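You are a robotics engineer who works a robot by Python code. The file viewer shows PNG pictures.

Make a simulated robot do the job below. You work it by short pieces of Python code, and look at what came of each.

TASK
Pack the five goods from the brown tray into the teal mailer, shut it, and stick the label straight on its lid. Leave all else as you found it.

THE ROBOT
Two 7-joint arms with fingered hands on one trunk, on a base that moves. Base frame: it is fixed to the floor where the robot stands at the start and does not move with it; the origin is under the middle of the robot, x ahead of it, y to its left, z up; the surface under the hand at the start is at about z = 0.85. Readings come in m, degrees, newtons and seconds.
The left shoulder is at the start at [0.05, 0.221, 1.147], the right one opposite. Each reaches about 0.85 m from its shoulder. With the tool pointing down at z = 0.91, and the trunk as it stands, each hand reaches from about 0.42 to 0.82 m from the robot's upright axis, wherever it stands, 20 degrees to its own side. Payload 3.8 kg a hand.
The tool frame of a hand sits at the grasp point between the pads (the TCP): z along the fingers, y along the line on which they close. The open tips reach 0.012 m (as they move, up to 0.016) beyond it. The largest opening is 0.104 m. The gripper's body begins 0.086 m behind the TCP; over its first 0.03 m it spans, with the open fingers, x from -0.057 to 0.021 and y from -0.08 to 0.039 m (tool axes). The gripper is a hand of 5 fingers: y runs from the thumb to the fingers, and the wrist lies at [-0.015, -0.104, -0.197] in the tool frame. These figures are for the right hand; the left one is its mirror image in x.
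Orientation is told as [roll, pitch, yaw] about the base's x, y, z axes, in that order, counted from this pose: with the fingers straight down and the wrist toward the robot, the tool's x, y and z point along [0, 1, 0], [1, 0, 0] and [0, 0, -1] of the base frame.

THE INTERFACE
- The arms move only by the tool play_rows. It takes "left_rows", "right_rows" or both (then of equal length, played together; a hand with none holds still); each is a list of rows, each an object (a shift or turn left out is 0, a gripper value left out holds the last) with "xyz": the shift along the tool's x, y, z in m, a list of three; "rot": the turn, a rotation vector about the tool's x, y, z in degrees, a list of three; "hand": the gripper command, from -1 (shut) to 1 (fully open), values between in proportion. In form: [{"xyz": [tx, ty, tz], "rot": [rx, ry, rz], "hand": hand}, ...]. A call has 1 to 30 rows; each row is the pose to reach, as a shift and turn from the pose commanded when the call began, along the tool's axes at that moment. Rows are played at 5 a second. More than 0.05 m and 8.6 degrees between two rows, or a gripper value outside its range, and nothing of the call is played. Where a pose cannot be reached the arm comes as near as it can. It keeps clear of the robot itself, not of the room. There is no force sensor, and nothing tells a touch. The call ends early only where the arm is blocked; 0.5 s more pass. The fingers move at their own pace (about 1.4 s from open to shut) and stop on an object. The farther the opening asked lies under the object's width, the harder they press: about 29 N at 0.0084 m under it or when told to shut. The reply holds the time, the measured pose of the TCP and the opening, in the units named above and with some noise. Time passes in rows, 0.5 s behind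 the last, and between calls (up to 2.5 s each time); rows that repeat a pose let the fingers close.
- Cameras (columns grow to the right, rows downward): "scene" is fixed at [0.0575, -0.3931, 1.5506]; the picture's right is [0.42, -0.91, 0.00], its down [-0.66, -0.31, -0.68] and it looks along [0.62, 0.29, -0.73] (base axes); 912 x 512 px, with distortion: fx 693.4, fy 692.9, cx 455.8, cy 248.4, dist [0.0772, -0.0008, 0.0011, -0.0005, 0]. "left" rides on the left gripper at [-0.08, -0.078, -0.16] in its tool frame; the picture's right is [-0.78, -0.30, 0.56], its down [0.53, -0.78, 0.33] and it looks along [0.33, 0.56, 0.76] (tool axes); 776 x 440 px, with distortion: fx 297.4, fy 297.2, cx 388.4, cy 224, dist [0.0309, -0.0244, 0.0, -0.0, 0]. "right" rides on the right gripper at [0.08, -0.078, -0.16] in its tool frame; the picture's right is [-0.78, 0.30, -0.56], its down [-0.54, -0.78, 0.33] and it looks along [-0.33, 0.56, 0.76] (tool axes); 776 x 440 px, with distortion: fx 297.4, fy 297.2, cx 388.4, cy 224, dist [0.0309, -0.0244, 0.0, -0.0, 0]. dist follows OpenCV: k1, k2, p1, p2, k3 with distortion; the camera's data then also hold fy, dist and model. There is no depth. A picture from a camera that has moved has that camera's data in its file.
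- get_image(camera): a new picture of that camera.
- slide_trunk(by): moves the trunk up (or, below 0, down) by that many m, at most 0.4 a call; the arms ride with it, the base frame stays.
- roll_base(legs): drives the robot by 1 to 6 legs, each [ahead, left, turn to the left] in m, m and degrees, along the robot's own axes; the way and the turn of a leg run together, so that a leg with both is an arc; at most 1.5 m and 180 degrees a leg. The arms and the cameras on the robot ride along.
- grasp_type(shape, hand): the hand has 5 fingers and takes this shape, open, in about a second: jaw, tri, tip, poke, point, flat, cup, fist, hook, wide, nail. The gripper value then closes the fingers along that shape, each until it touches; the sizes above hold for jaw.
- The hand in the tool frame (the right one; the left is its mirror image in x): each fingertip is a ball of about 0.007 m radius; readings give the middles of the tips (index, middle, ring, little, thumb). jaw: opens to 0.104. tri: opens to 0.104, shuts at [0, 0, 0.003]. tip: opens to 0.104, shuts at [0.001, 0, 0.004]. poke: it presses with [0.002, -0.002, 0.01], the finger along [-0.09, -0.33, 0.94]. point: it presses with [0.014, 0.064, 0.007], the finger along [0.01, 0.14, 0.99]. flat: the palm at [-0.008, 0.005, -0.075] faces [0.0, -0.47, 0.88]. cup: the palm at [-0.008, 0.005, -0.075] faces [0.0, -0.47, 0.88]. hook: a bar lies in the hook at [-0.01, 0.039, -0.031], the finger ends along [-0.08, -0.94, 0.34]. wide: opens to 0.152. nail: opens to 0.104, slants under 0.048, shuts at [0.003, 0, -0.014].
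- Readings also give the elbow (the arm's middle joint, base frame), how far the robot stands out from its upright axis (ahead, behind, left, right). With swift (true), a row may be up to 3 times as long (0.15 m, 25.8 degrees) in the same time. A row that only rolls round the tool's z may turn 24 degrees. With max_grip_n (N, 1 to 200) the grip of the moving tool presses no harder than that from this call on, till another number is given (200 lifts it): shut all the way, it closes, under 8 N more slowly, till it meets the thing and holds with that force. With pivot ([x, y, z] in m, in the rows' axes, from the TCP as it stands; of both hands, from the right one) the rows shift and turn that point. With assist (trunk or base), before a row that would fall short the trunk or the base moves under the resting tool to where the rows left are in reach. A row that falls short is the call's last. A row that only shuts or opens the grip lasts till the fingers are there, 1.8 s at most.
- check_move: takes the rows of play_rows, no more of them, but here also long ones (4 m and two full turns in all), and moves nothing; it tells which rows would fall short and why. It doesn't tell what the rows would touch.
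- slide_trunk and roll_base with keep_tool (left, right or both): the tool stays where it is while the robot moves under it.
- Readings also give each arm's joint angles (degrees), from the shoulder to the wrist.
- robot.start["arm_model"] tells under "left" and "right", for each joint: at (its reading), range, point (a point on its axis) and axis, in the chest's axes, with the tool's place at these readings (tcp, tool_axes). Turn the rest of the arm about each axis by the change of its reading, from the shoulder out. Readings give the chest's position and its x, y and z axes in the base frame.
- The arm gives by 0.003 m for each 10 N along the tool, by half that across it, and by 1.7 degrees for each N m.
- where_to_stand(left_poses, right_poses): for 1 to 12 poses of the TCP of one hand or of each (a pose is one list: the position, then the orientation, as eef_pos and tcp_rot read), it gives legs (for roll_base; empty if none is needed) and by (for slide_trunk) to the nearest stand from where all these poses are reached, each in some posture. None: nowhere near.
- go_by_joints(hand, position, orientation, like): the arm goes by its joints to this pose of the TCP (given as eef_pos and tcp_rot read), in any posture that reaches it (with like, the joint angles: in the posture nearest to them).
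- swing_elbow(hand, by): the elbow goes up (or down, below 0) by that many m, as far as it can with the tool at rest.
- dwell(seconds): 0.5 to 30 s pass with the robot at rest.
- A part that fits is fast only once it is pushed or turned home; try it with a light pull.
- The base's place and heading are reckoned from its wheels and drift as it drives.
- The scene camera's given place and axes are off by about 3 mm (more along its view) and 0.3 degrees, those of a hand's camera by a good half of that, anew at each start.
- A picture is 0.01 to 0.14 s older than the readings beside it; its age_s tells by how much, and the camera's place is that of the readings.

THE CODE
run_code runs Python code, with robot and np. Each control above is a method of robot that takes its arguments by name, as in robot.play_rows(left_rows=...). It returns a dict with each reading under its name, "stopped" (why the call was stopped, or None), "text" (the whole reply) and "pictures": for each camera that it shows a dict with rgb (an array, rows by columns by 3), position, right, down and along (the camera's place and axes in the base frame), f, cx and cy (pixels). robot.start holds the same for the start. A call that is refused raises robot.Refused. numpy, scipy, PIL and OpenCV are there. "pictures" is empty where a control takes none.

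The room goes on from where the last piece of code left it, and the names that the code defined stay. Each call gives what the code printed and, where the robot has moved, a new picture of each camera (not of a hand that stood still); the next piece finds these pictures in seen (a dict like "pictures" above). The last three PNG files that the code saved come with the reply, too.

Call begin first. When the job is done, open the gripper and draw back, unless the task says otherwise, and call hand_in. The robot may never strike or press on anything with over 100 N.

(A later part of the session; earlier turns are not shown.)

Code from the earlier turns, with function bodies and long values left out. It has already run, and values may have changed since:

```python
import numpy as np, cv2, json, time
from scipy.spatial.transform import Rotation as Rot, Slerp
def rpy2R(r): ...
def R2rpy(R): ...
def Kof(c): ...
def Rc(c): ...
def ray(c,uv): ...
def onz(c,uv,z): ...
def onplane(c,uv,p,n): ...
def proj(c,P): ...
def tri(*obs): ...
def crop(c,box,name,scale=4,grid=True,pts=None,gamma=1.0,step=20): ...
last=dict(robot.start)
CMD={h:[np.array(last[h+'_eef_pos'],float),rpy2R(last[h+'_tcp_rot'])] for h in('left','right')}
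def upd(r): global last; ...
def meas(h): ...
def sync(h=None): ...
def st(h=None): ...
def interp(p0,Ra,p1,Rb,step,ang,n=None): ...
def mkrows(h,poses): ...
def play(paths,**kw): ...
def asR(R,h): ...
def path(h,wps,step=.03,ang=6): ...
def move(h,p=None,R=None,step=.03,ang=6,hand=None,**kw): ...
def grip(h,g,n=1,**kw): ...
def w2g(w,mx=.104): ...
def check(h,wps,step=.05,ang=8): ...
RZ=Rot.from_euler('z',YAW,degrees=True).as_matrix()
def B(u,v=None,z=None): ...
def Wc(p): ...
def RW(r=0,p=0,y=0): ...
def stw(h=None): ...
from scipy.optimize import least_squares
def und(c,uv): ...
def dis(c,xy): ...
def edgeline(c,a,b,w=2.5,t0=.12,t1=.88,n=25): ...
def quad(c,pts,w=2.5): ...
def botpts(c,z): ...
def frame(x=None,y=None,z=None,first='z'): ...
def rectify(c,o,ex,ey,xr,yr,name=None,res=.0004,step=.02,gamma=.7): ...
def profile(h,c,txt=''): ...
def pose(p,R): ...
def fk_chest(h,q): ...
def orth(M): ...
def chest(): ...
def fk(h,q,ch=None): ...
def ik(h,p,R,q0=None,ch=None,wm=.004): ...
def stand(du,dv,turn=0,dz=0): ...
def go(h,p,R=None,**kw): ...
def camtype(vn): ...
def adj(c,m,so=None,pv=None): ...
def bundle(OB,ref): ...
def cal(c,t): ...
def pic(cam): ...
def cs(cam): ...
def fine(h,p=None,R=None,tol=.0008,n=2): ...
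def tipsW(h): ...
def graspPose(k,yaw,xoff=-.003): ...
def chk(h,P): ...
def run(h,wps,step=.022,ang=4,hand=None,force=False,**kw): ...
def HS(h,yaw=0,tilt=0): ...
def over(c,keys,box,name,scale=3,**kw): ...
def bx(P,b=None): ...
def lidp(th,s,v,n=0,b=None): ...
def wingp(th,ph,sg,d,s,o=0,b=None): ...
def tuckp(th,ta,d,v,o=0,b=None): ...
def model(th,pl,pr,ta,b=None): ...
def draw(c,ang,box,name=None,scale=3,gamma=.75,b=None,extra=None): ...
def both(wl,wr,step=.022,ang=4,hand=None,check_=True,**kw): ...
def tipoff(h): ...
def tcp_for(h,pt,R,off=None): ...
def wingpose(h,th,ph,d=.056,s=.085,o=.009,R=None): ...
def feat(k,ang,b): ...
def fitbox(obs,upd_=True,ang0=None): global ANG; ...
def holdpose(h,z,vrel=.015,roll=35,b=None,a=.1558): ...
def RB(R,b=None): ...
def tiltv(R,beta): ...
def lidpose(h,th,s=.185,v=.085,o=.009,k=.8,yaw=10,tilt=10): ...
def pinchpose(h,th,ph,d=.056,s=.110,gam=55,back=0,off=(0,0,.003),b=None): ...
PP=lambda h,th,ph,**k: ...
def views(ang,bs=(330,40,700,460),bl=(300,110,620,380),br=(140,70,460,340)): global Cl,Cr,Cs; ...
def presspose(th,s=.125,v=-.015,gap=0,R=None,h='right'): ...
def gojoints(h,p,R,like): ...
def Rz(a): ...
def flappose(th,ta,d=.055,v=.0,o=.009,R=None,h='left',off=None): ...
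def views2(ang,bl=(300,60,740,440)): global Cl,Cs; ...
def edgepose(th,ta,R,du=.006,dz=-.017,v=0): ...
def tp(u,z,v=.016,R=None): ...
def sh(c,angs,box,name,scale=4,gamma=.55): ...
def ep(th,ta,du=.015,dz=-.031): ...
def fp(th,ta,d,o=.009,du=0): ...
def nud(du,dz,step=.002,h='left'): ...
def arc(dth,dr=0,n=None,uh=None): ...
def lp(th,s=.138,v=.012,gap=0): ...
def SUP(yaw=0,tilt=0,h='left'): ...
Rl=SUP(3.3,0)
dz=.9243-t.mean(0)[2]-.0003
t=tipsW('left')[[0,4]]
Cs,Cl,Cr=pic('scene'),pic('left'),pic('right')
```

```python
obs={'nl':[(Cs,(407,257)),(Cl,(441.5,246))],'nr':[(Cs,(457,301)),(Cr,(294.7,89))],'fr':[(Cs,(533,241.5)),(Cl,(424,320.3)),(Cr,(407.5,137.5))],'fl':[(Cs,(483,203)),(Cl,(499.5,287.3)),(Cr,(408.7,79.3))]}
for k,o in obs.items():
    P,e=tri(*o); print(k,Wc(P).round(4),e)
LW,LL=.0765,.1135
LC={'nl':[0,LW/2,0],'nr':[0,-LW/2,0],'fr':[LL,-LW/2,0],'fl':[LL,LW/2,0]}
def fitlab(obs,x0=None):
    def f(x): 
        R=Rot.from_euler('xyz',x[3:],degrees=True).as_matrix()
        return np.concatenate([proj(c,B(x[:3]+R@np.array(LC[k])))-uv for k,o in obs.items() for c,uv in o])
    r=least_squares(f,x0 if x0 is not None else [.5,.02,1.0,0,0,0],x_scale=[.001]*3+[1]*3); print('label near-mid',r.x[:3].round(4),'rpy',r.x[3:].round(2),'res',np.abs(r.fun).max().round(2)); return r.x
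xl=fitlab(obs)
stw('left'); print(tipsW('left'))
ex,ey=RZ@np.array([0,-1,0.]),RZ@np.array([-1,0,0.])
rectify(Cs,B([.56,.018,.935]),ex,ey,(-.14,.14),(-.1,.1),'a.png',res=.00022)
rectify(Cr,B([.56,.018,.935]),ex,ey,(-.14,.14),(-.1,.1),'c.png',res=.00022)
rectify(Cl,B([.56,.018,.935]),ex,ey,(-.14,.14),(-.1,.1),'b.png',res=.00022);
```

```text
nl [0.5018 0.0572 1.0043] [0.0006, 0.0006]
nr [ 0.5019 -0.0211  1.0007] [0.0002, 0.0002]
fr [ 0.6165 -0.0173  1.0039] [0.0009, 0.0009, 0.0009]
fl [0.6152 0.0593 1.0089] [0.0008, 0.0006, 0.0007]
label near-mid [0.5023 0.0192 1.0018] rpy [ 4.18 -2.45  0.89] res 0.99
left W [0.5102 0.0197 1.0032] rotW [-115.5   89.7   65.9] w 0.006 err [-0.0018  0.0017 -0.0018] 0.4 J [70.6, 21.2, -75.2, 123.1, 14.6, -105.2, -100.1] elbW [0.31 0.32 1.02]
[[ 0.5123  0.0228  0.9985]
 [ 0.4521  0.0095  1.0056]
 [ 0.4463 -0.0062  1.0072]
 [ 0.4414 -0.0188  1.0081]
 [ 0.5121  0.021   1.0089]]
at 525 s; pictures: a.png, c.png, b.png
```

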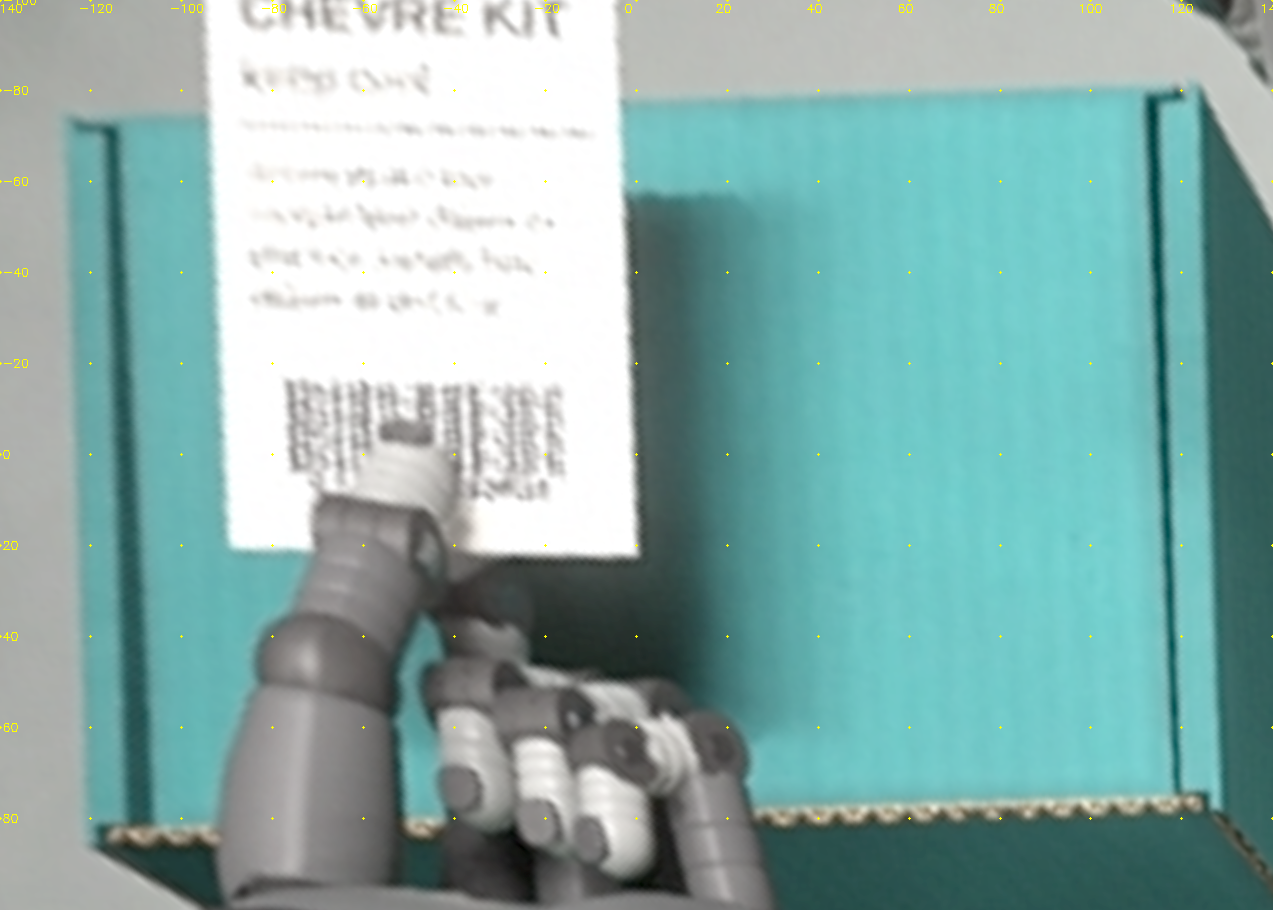

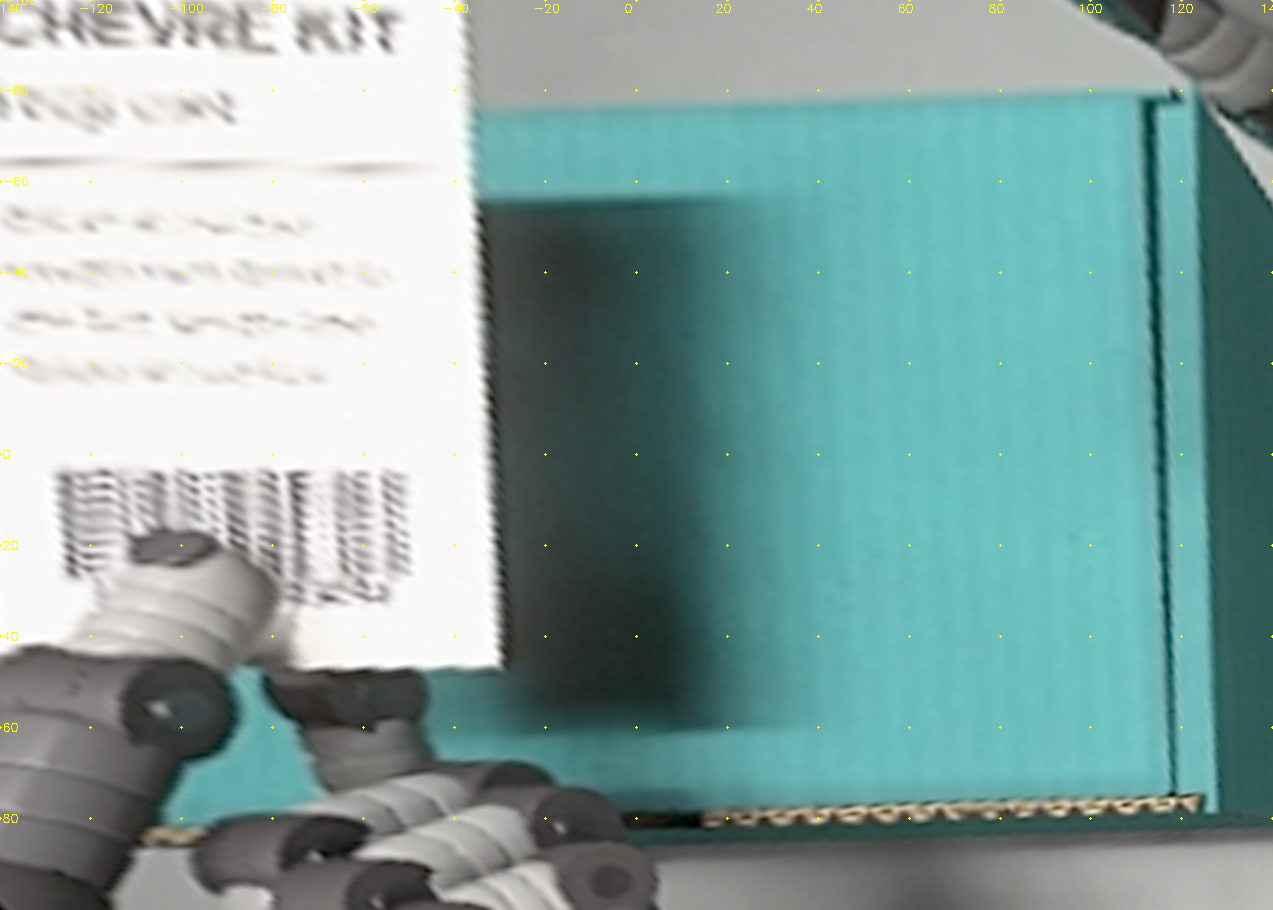

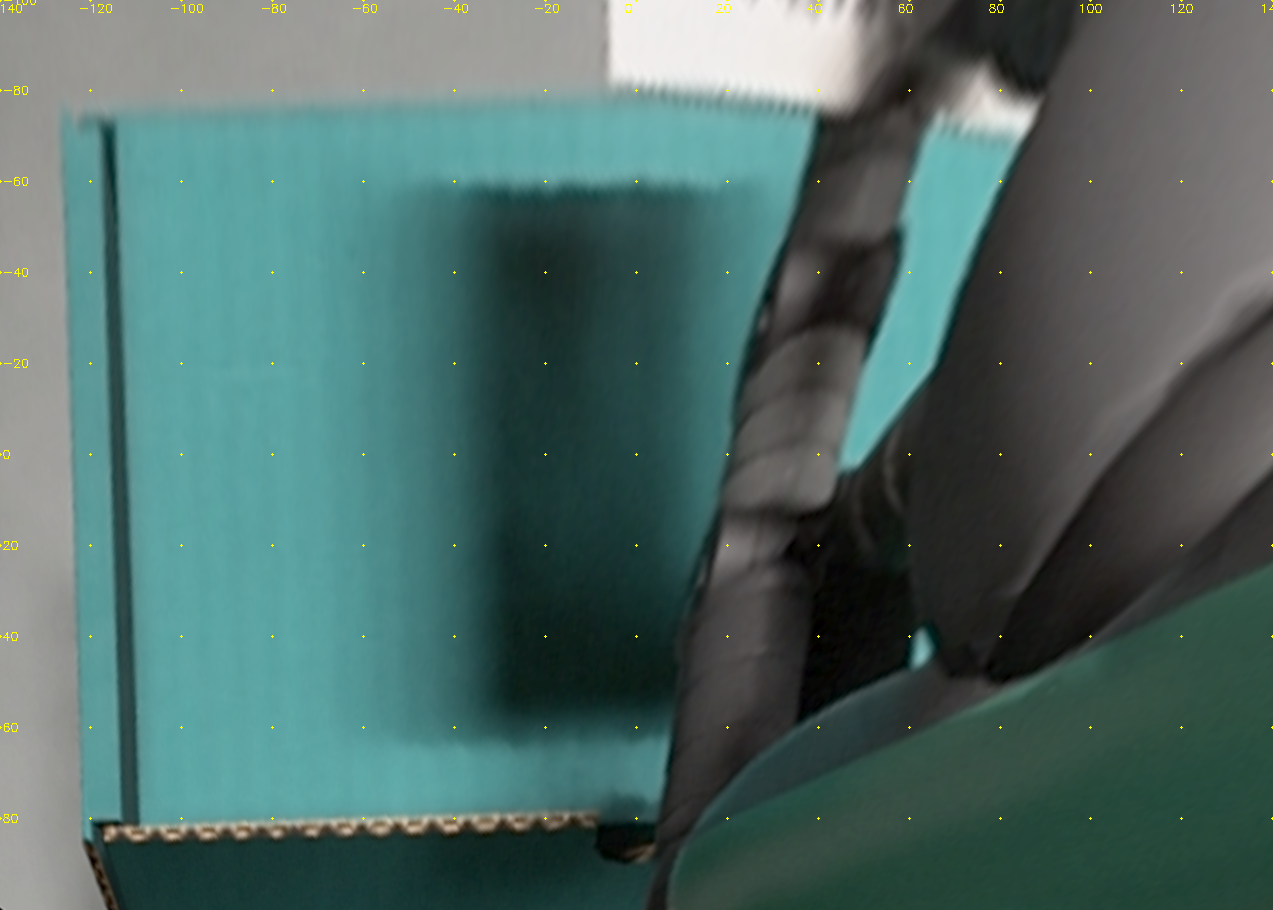

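```python
ph,Rh=meas('left'); phW=Wc(ph); RhW=RZ.T@Rh
Rlab=Rot.from_euler('xyz',xl[3:],degrees=True).as_matrix()
R_hl=RhW.T@Rlab; p_hl=RhW.T@(xl[:3]-phW); print(p_hl)
FAR=np.array([.6168,.018,.935]); YAW=1.65
def labpose(tilt,gap,far=None,yaw=None,roll=0):
    Rt=Rot.from_euler('xyz',[roll,tilt,YAW if yaw is None else yaw],degrees=True).as_matrix(); near=(FAR if far is None else far)+[0,0,gap]-Rt@[LL,0,0]
    Rn_=Rt@R_hl.T; return (near-Rn_@p_hl, RZ@Rn_)
p,R=labpose(20,.008); print(p, ik('left',B(p),R)[:3])
r=upd(robot.swing_elbow(hand='left',by=.08)); print(r['stopped']); stw('left')
ok=run('left',[labpose(20,.03),labpose(20,.009)],step=.008,ang=2.5)
upd(robot.dwell(seconds=.5)); stw('left'); print(tipsW('left'))
Cs,Cl,Cr=pic('scene'),pic('left'),pic('right')
def labW():
    ph,Rh=meas('left'); RhW=RZ.T@Rh; return {k:Wc(ph)+RhW@(p_hl+R_hl@np.array(v)) for k,v in LC.items()}
L_=labW(); P=np.array(list(L_.values())); print(P.round(4))
crop(Cl,(330,200,560,380),'b.png',5,gamma=.7,step=10,pts=proj(Cl,P@RZ.T)); crop(Cs,(380,200,560,340),'a.png',7,gamma=.7,step=10,pts=proj(Cs,P@RZ.T)); crop(Cr,(190,0,410,180),'c.png',6,gamma=.7,step=10,pts=proj(Cr,P@RZ.T))
```

```text
[ 0.0003  0.0014 -0.0079]
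[0.518  0.0156 0.9801] (array([109.4774,  23.2984, -99.2095, 112.9185,  66.681 , -80.4838, -82.9345]), np.float64(2.1841255610102606e-05), np.float64(31.0815199556435))
None
left W [0.5099 0.02   1.0032] rotW [-131.6   89.7   49.8] w 0.006 err [-0.0021  0.002  -0.0018] 0.4 J [88.3, 23.5, -89.7, 123.0, 27.6, -99.4, -85.5] elbW [0.33 0.33 1.1 ]
left W [0.5145 0.0163 0.9788] rotW [   8.5   67.2 -169.1] w 0.006 err [-0.0036  0.0007 -0.0023] 0.5 J [85.2, 22.8, -77.5, 113.4, 51.1, -97.5, -93.2] elbW [0.33 0.32 1.09]
[[ 0.5145  0.019   0.9735]
 [ 0.4621  0.0061  1.004 ]
 [ 0.4578 -0.0095  1.0089]
 [ 0.454  -0.0219  1.0124]
 [ 0.5184  0.018   0.9832]]
[[ 0.5058  0.0539  0.9807]
 [ 0.5075 -0.0226  0.9804]
 [ 0.614  -0.0202  0.9412]
 [ 0.6123  0.0563  0.9415]]
at 530 s; pictures: scene, left, b.png, a.png, c.png
```

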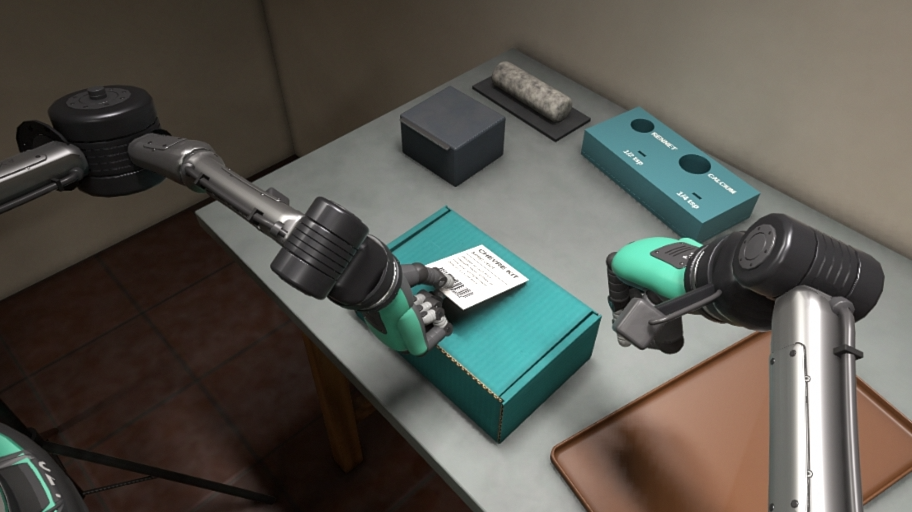

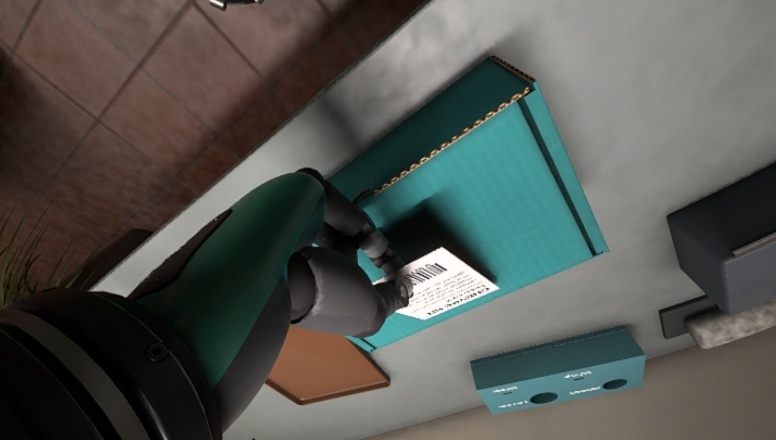

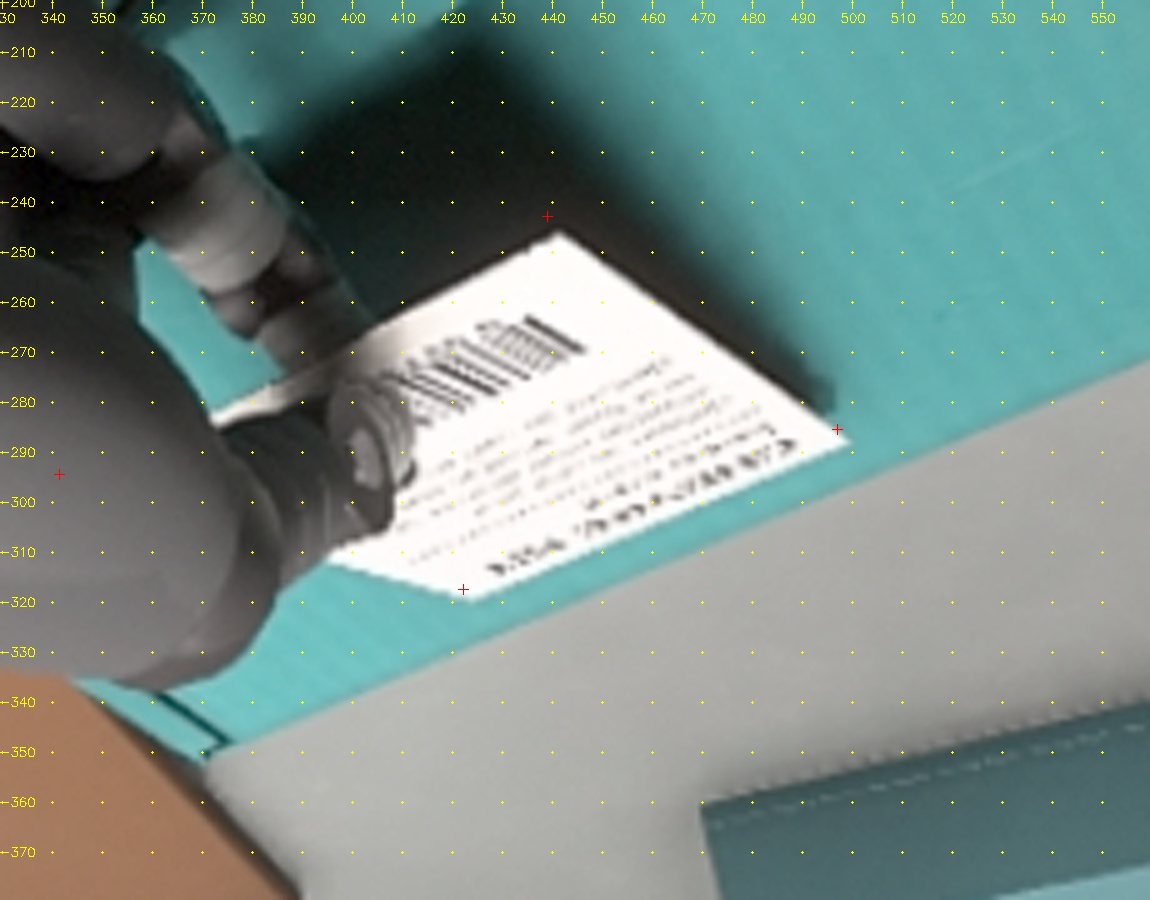

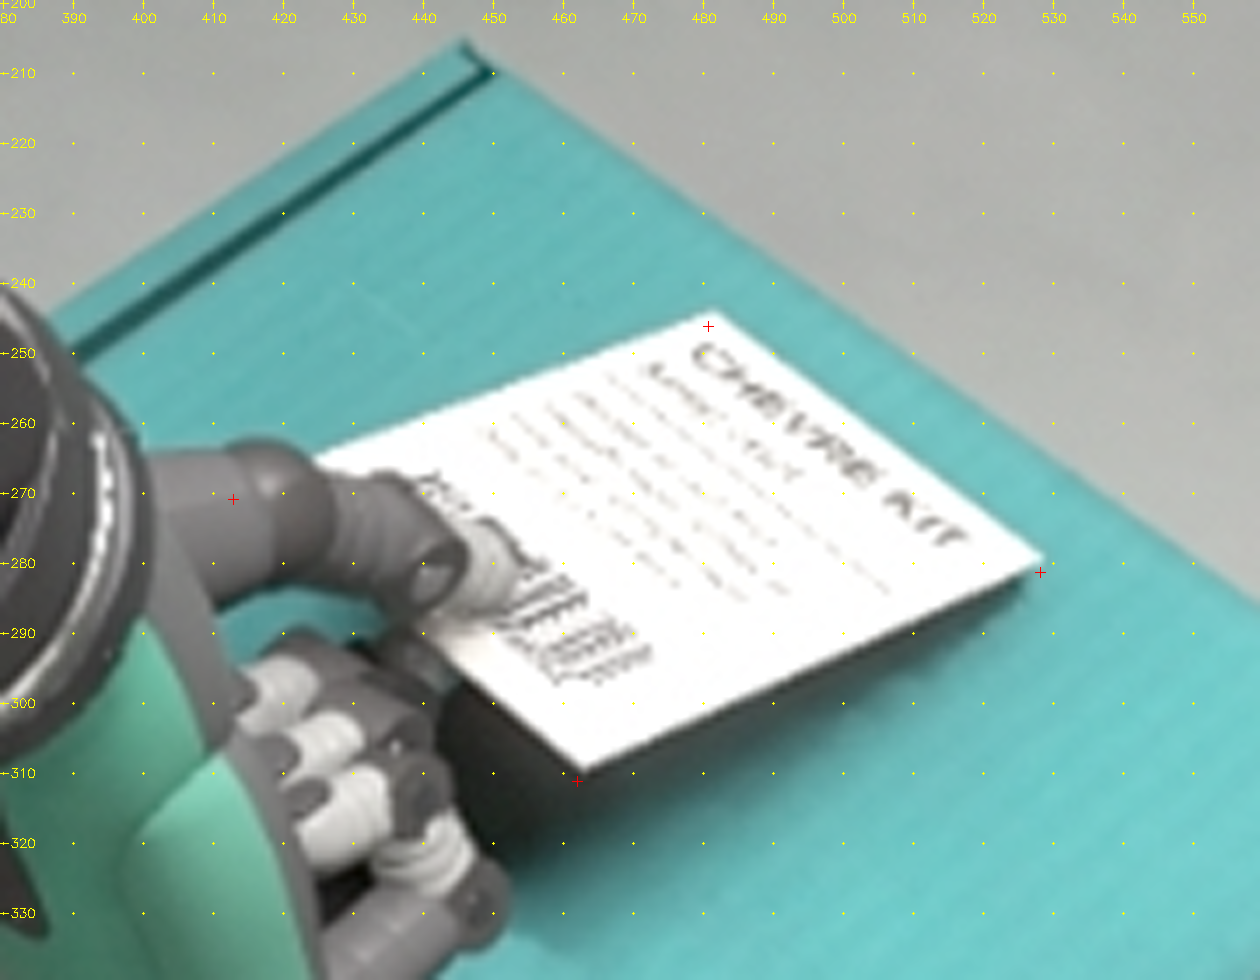

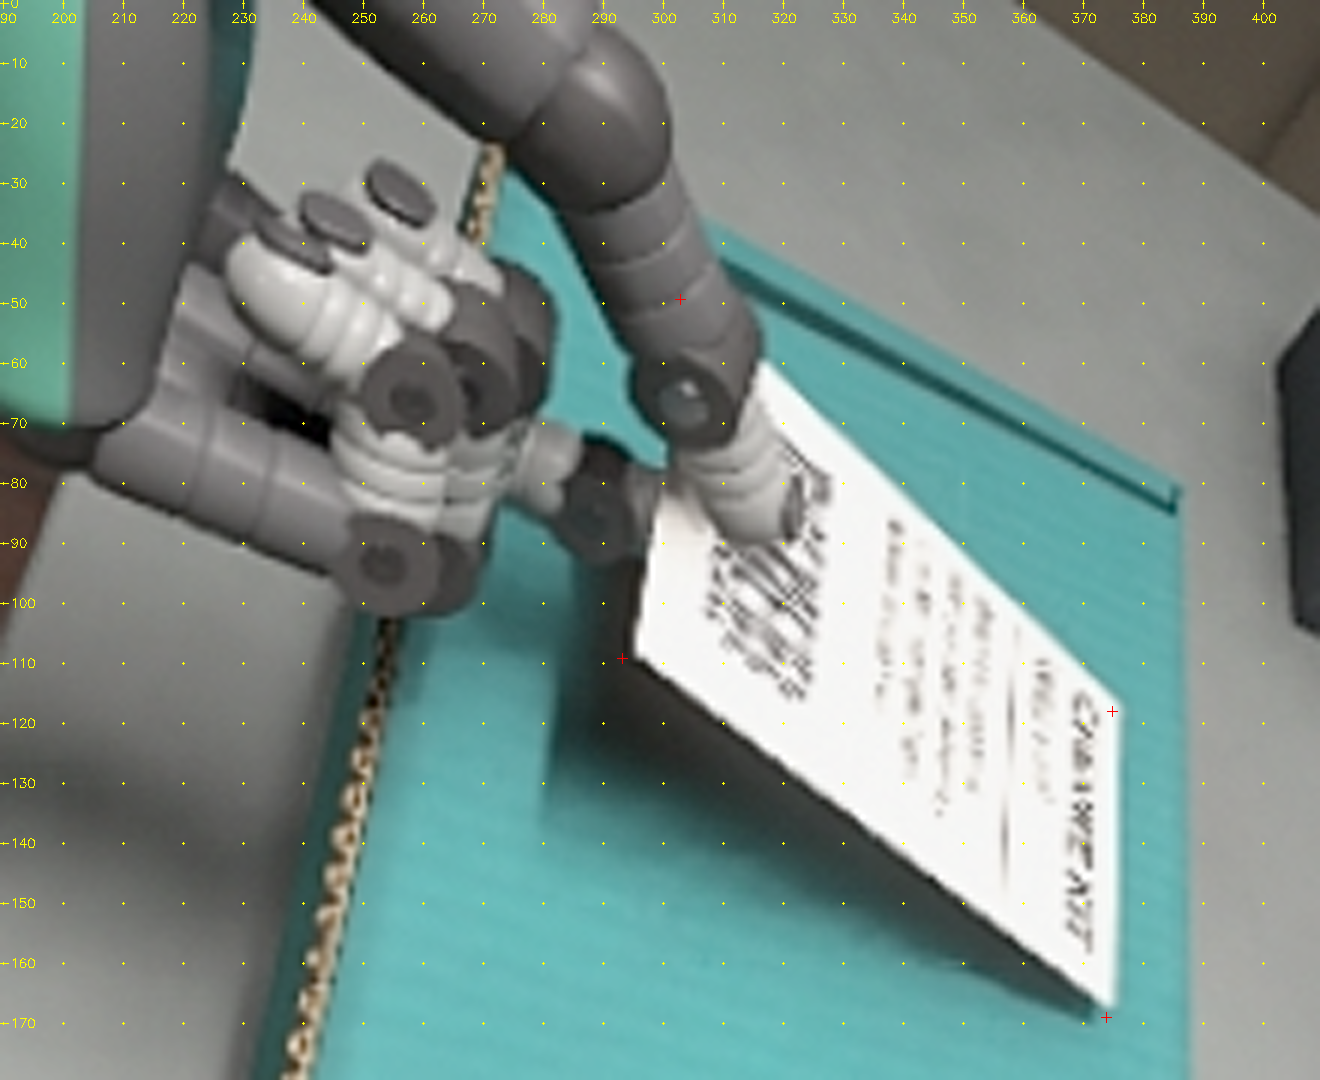

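```python
obs={'nl':[(Cl,(441.5,246))],'nr':[(Cs,(463,310)),(Cr,(295,109))],'fr':[(Cs,(529,279)),(Cl,(424,320)),(Cr,(375.5,167.5))],'fl':[(Cs,(481.3,243.7)),(Cl,(499.5,287.5)),(Cr,(376.5,116.5))]}
xl=fitlab(obs,[.507,.016,.98,0,20,1.6])
Rt=Rot.from_euler('xyz',xl[3:],degrees=True).as_matrix()
print({k:(xl[:3]+Rt@np.array(v)).round(4) for k,v in LC.items()})
for nm,o in {'littlePIP':[(Cs,(448,329)),(Cr,(253.5,93.5))],'indexDIP':[(Cl,(386,255)),(Cr,(289,85))]}.items():
    P,e=tri(*o); print(nm,Wc(P).round(4),e)
rectify(Cs,B([.56,.018,.935]),ex,ey,(-.14,.14),(-.1,.1),'a.png',res=.00022);
```

```text
label near-mid [0.5079 0.016  0.982 ] rpy [ 0.69 19.84  1.63] res 0.55
{'nl': array([0.5069, 0.0542, 0.9824]), 'nr': array([ 0.5088, -0.0223,  0.9816]), 'fr': array([ 0.6155, -0.0192,  0.943 ]), 'fl': array([0.6137, 0.0572, 0.9439])}
littlePIP [ 0.4747 -0.0375  0.9944] [0.0, 0.0]
indexDIP [0.5033 0.0162 0.9682] [0.0016, 0.0016]
at 530 s; pictures: a.png
```

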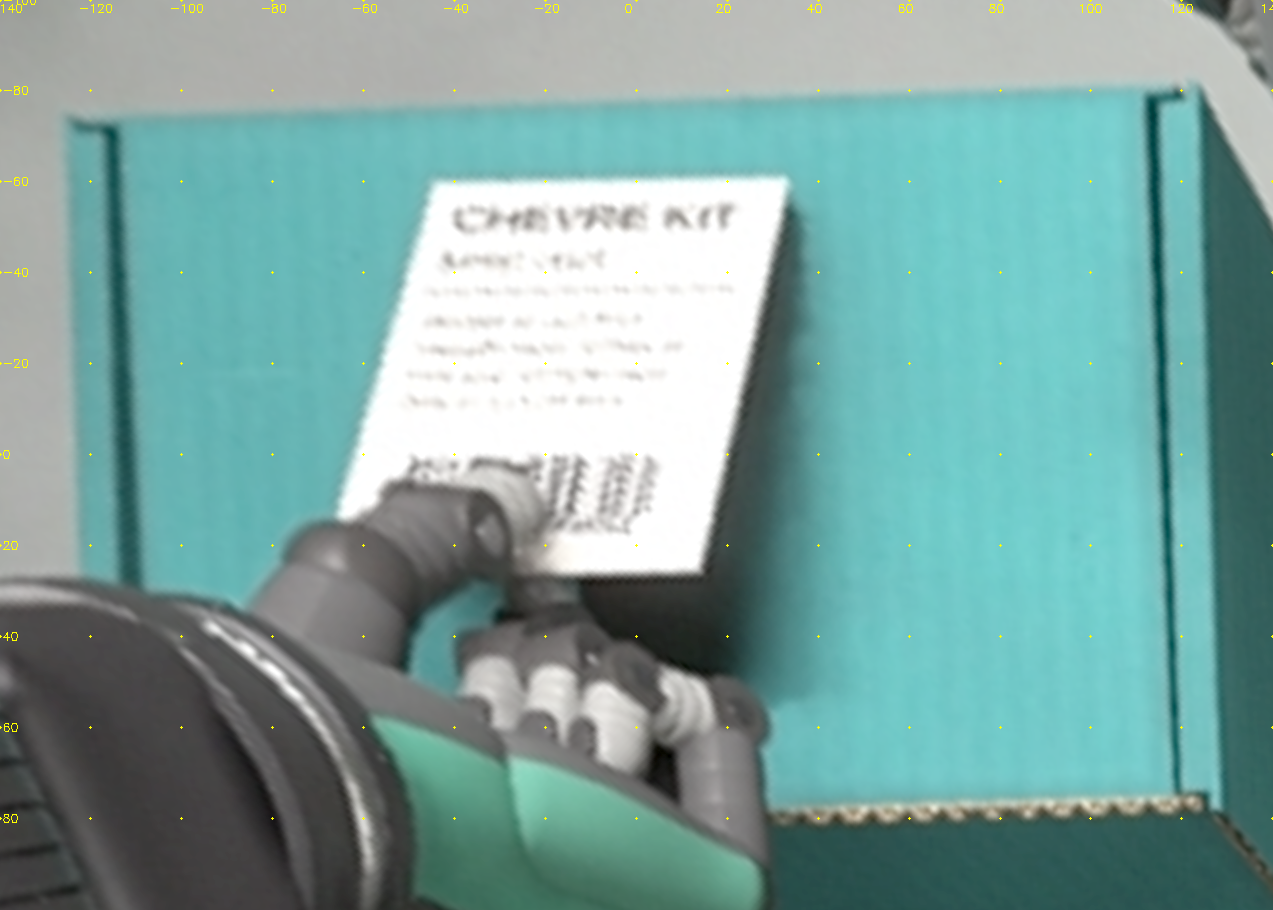

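```python
F2=FAR+[.002,-.001,.0005]
ok=run('left',[labpose(16,.008,F2,roll=-.6),labpose(16,.002,F2,roll=-.6)],step=.002,ang=1)
upd(robot.dwell(seconds=.5)); stw('left'); print(tipsW('left')[[0,4]])
Cs,Cl,Cr=pic('scene'),pic('left'),pic('right')
crop(Cl,(330,200,560,380),'b.png',5,gamma=.7,step=10); crop(Cs,(380,200,560,340),'a.png',7,gamma=.7,step=10); crop(Cr,(190,0,410,190),'c.png',6,gamma=.7,step=10)
```

```text
left W [0.5153 0.0161 0.9655] rotW [  11.8   71.1 -166. ] w 0.0043 err [-0.0024  0.0015 -0.0021] 0.7 J [83.9, 23.7, -80.7, 115.8, 45.0, -95.6, -90.7] elbW [0.33 0.33 1.08]
[[0.5164 0.0173 0.9598]
 [0.5193 0.017  0.9699]]
at 532 s; pictures: scene, left, b.png, a.png, c.png
```

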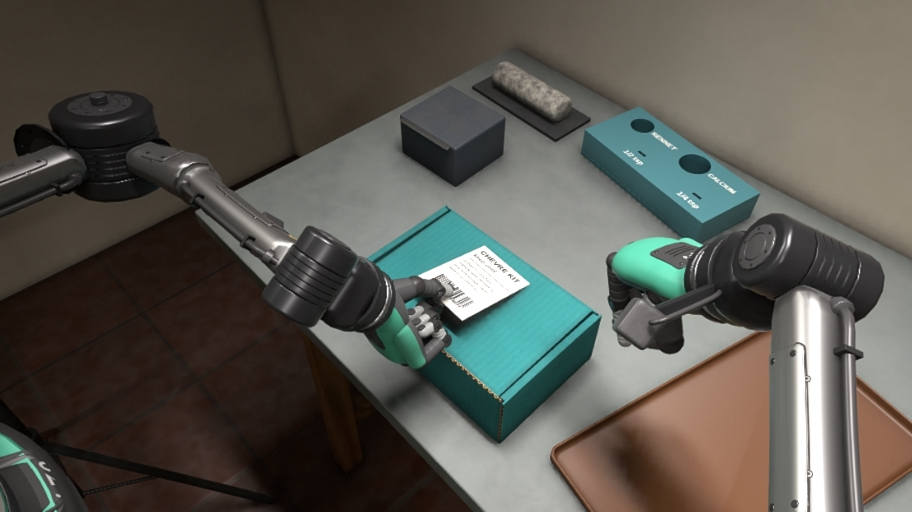

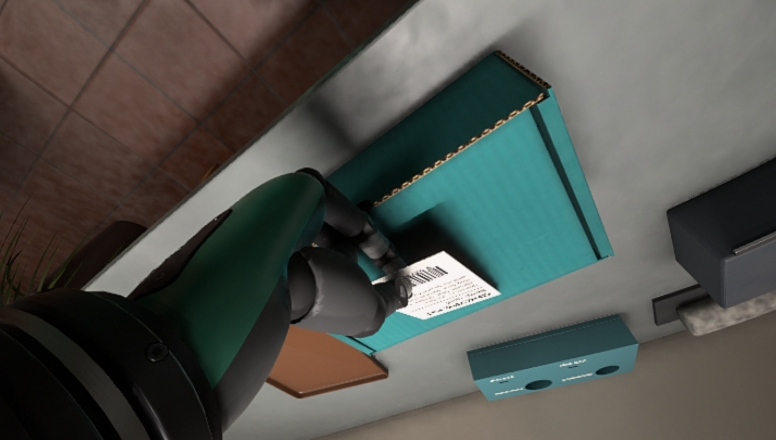

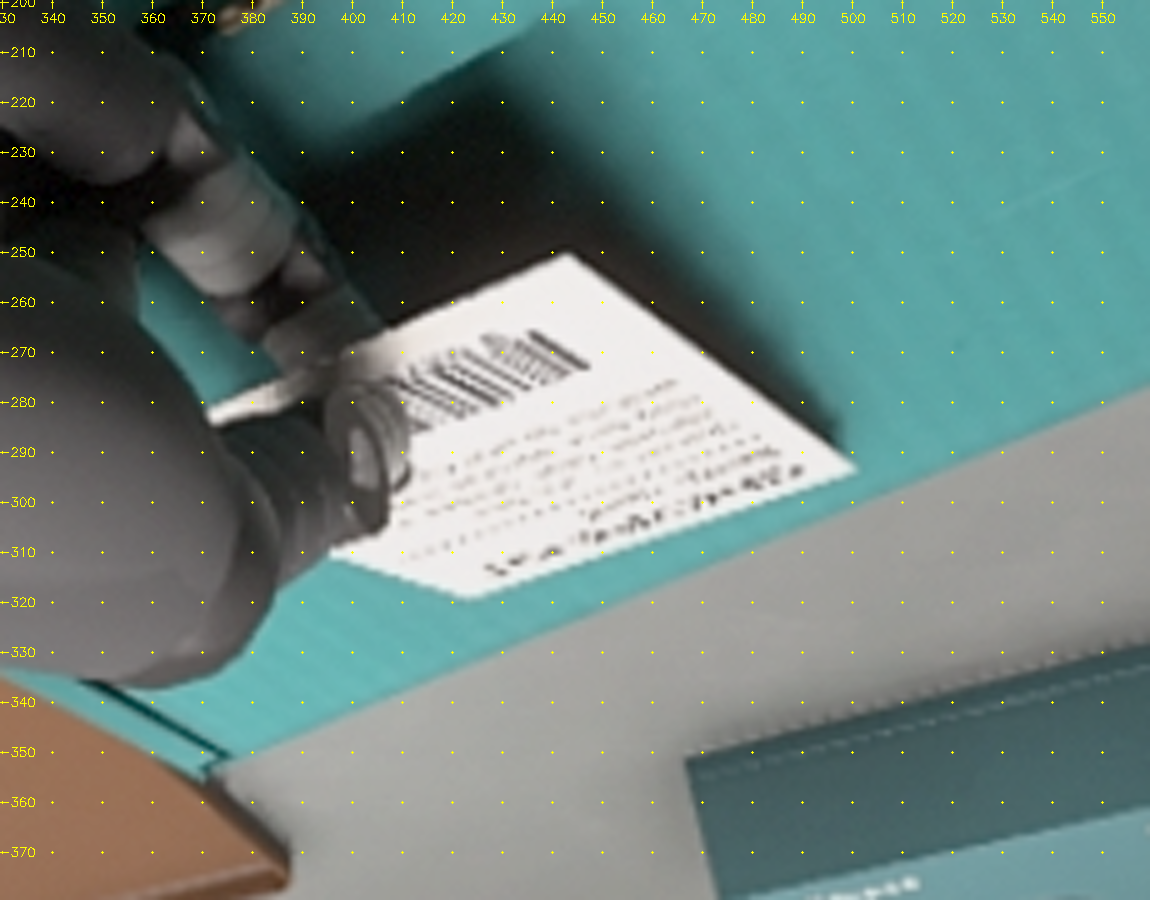

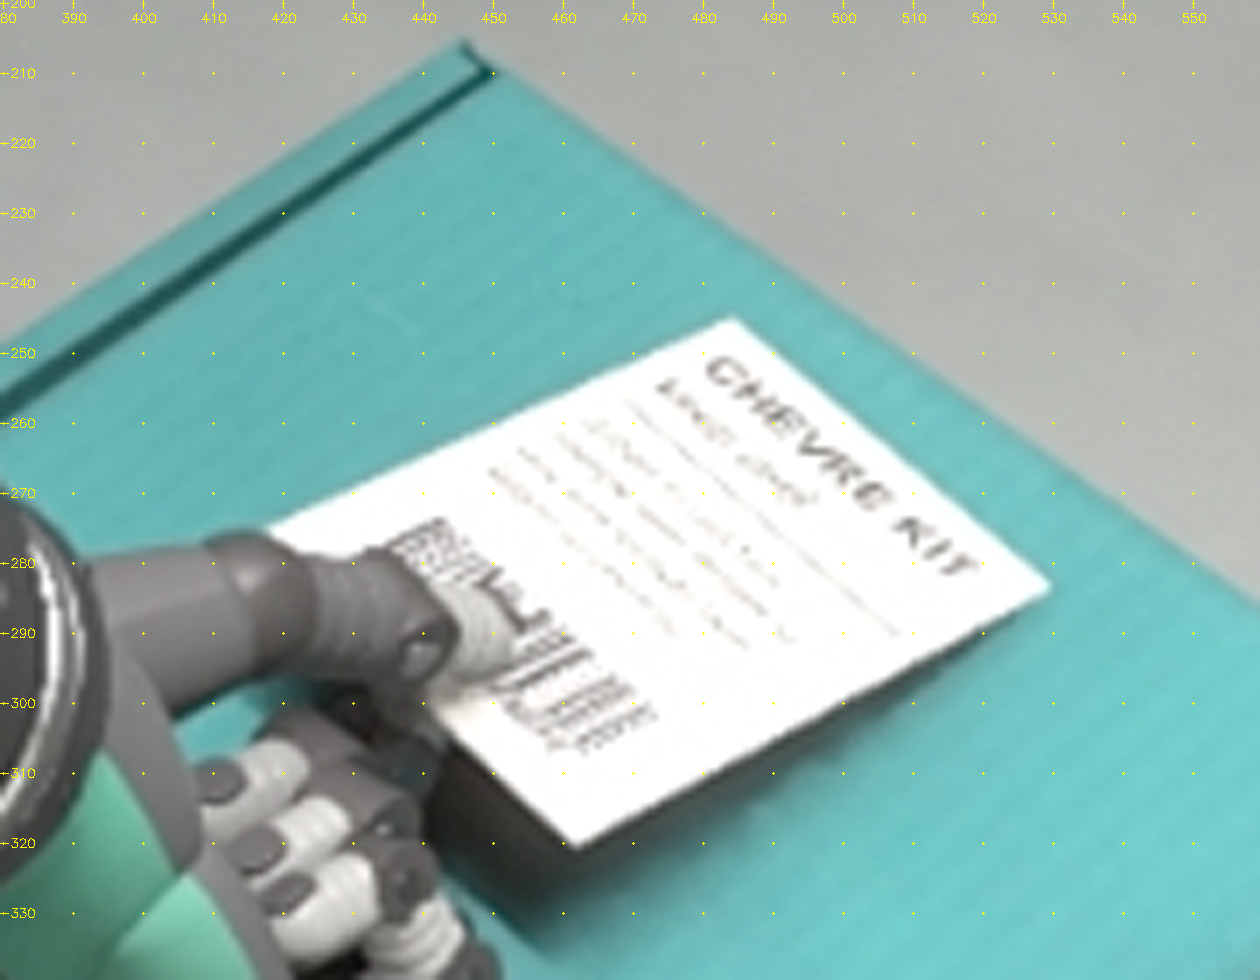

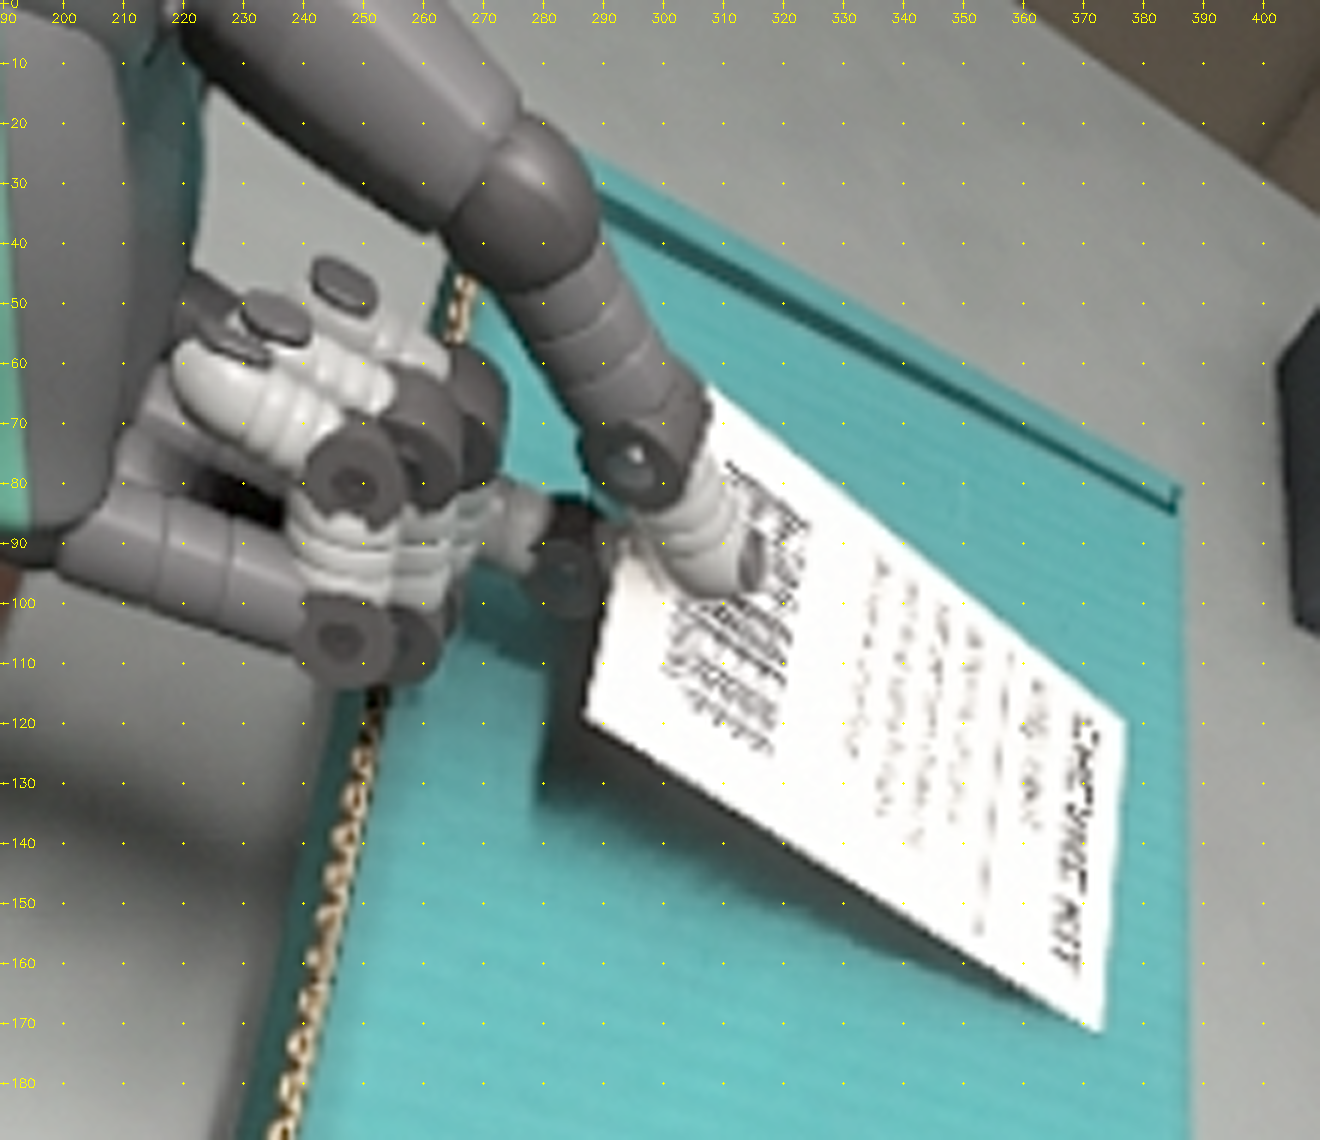

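```python
obs={'nl':[(Cl,(443.5,250))],'nr':[(Cs,(462,321)),(Cr,(287,119))],'fr':[(Cs,(530,283.3)),(Cl,(423.5,319.5)),(Cr,(373,171.5))],'fl':[(Cs,(484,244.7)),(Cl,(501,293)),(Cr,(377.3,119.7))]}
xl=fitlab(obs,[.507,.016,.97,0,16,1.6])
Rt=Rot.from_euler('xyz',xl[3:],degrees=True).as_matrix()
print({k:(xl[:3]+Rt@np.array(v)).round(4) for k,v in LC.items()})
print(last['left_fingertips'])
crop(Cl,(280,150,440,310),'b.png',7,gamma=.4,step=10);
```

```text
label near-mid [0.5059 0.0144 0.9685] rpy [ 3.5  15.14  1.22] res 1.06
{'nl': array([0.5057, 0.0526, 0.9708]), 'nr': array([ 0.5061, -0.0238,  0.9663]), 'fr': array([ 0.6157, -0.0215,  0.9366]), 'fl': array([0.6153, 0.0549, 0.9411])}
[[-0.0015, 0.0049, 0.0029], [0.0088, -0.0026, -0.0583], [0.0244, -0.0043, -0.0645], [0.0368, -0.0052, -0.0697], [-0.0004, -0.0055, 0.0024]]
at 532 s; pictures: b.png
```

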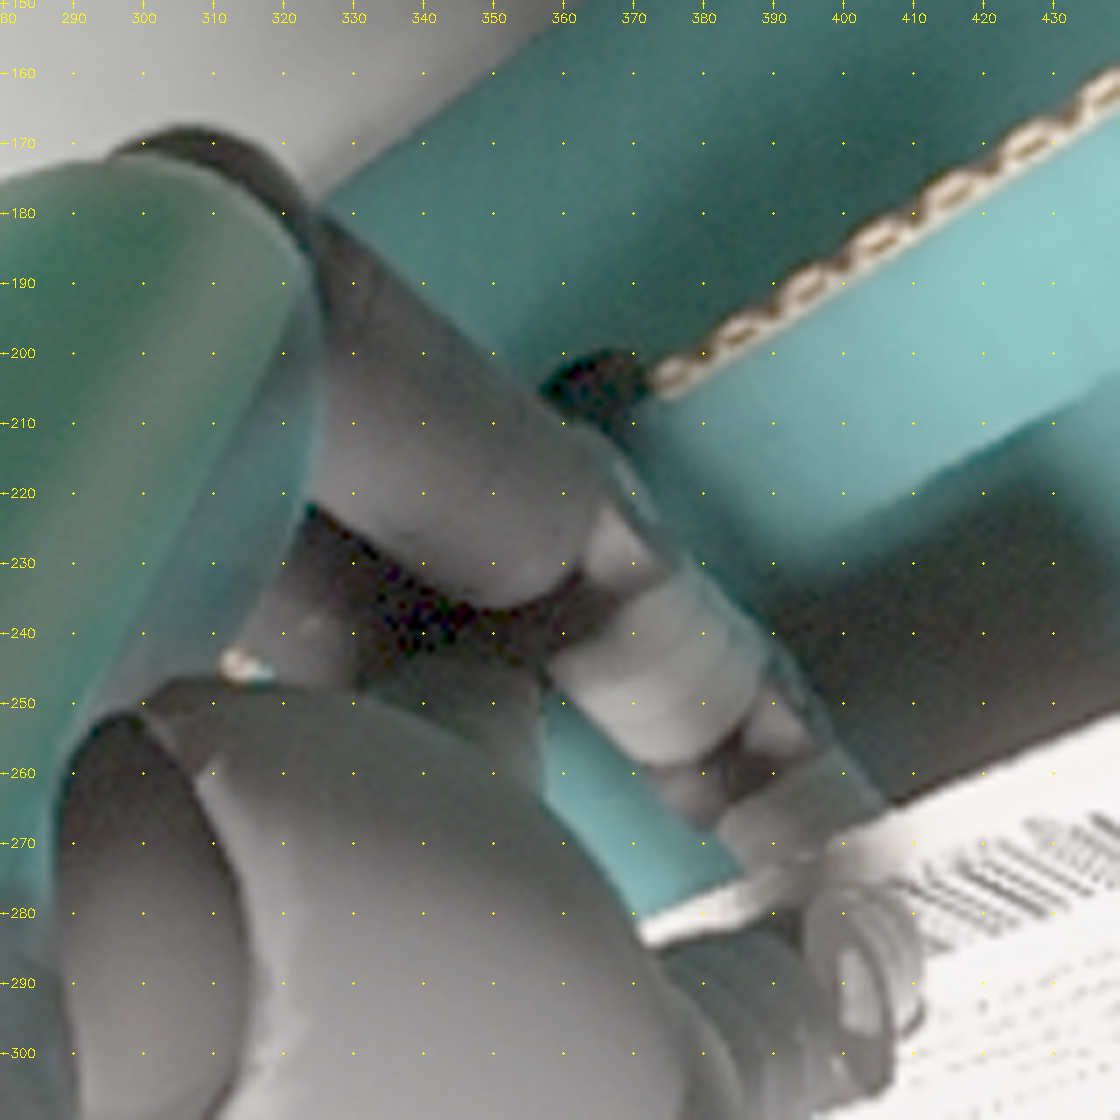

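```python
def corr(xl,tilt,gap,far,yaw=YAW):
    Rc_=Rot.from_euler('xyz',xl[3:],degrees=True).as_matrix(); Rt=Rot.from_euler('xyz',[0,tilt,yaw],degrees=True).as_matrix()
    near=far+[0,0,gap]-Rt@[LL,0,0]; D=Rt@Rc_.T
    return (near+D@(Wc(CMD['left'][0])-xl[:3]), RZ@D@RZ.T@CMD['left'][1])
w1=corr(xl,15.3,.003,FAR); w2=corr(xl,15.3,.0005,FAR)
ok=run('left',[w1,w2],step=.001,ang=.8)
upd(robot.dwell(seconds=.5)); stw('left'); print(tipsW('left')[[0,4]],last['left_fingertips'][0],last['left_fingertips'][4])
Cs,Cl,Cr=pic('scene'),pic('left'),pic('right')
crop(Cl,(330,200,560,380),'b.png',5,gamma=.7,step=10); crop(Cs,(380,200,560,340),'a.png',7,gamma=.7,step=10); crop(Cr,(190,0,410,190),'c.png',6,gamma=.7,step=10);
```

```text
left W [0.5167 0.0164 0.9628] rotW [  21.    70.2 -155.7] w 0.0031 err [-0.0024  0.0012 -0.0017] 0.7 J [82.7, 24.7, -79.9, 116.1, 44.1, -93.7, -88.6] elbW [0.33 0.33 1.08]
[[0.5178 0.0173 0.9571]
 [0.5206 0.0177 0.9672]] [-0.0015, 0.0049, 0.0029] [-0.0004, -0.0055, 0.0024]
at 534 s; pictures: scene, left, b.png, a.png, c.png
```

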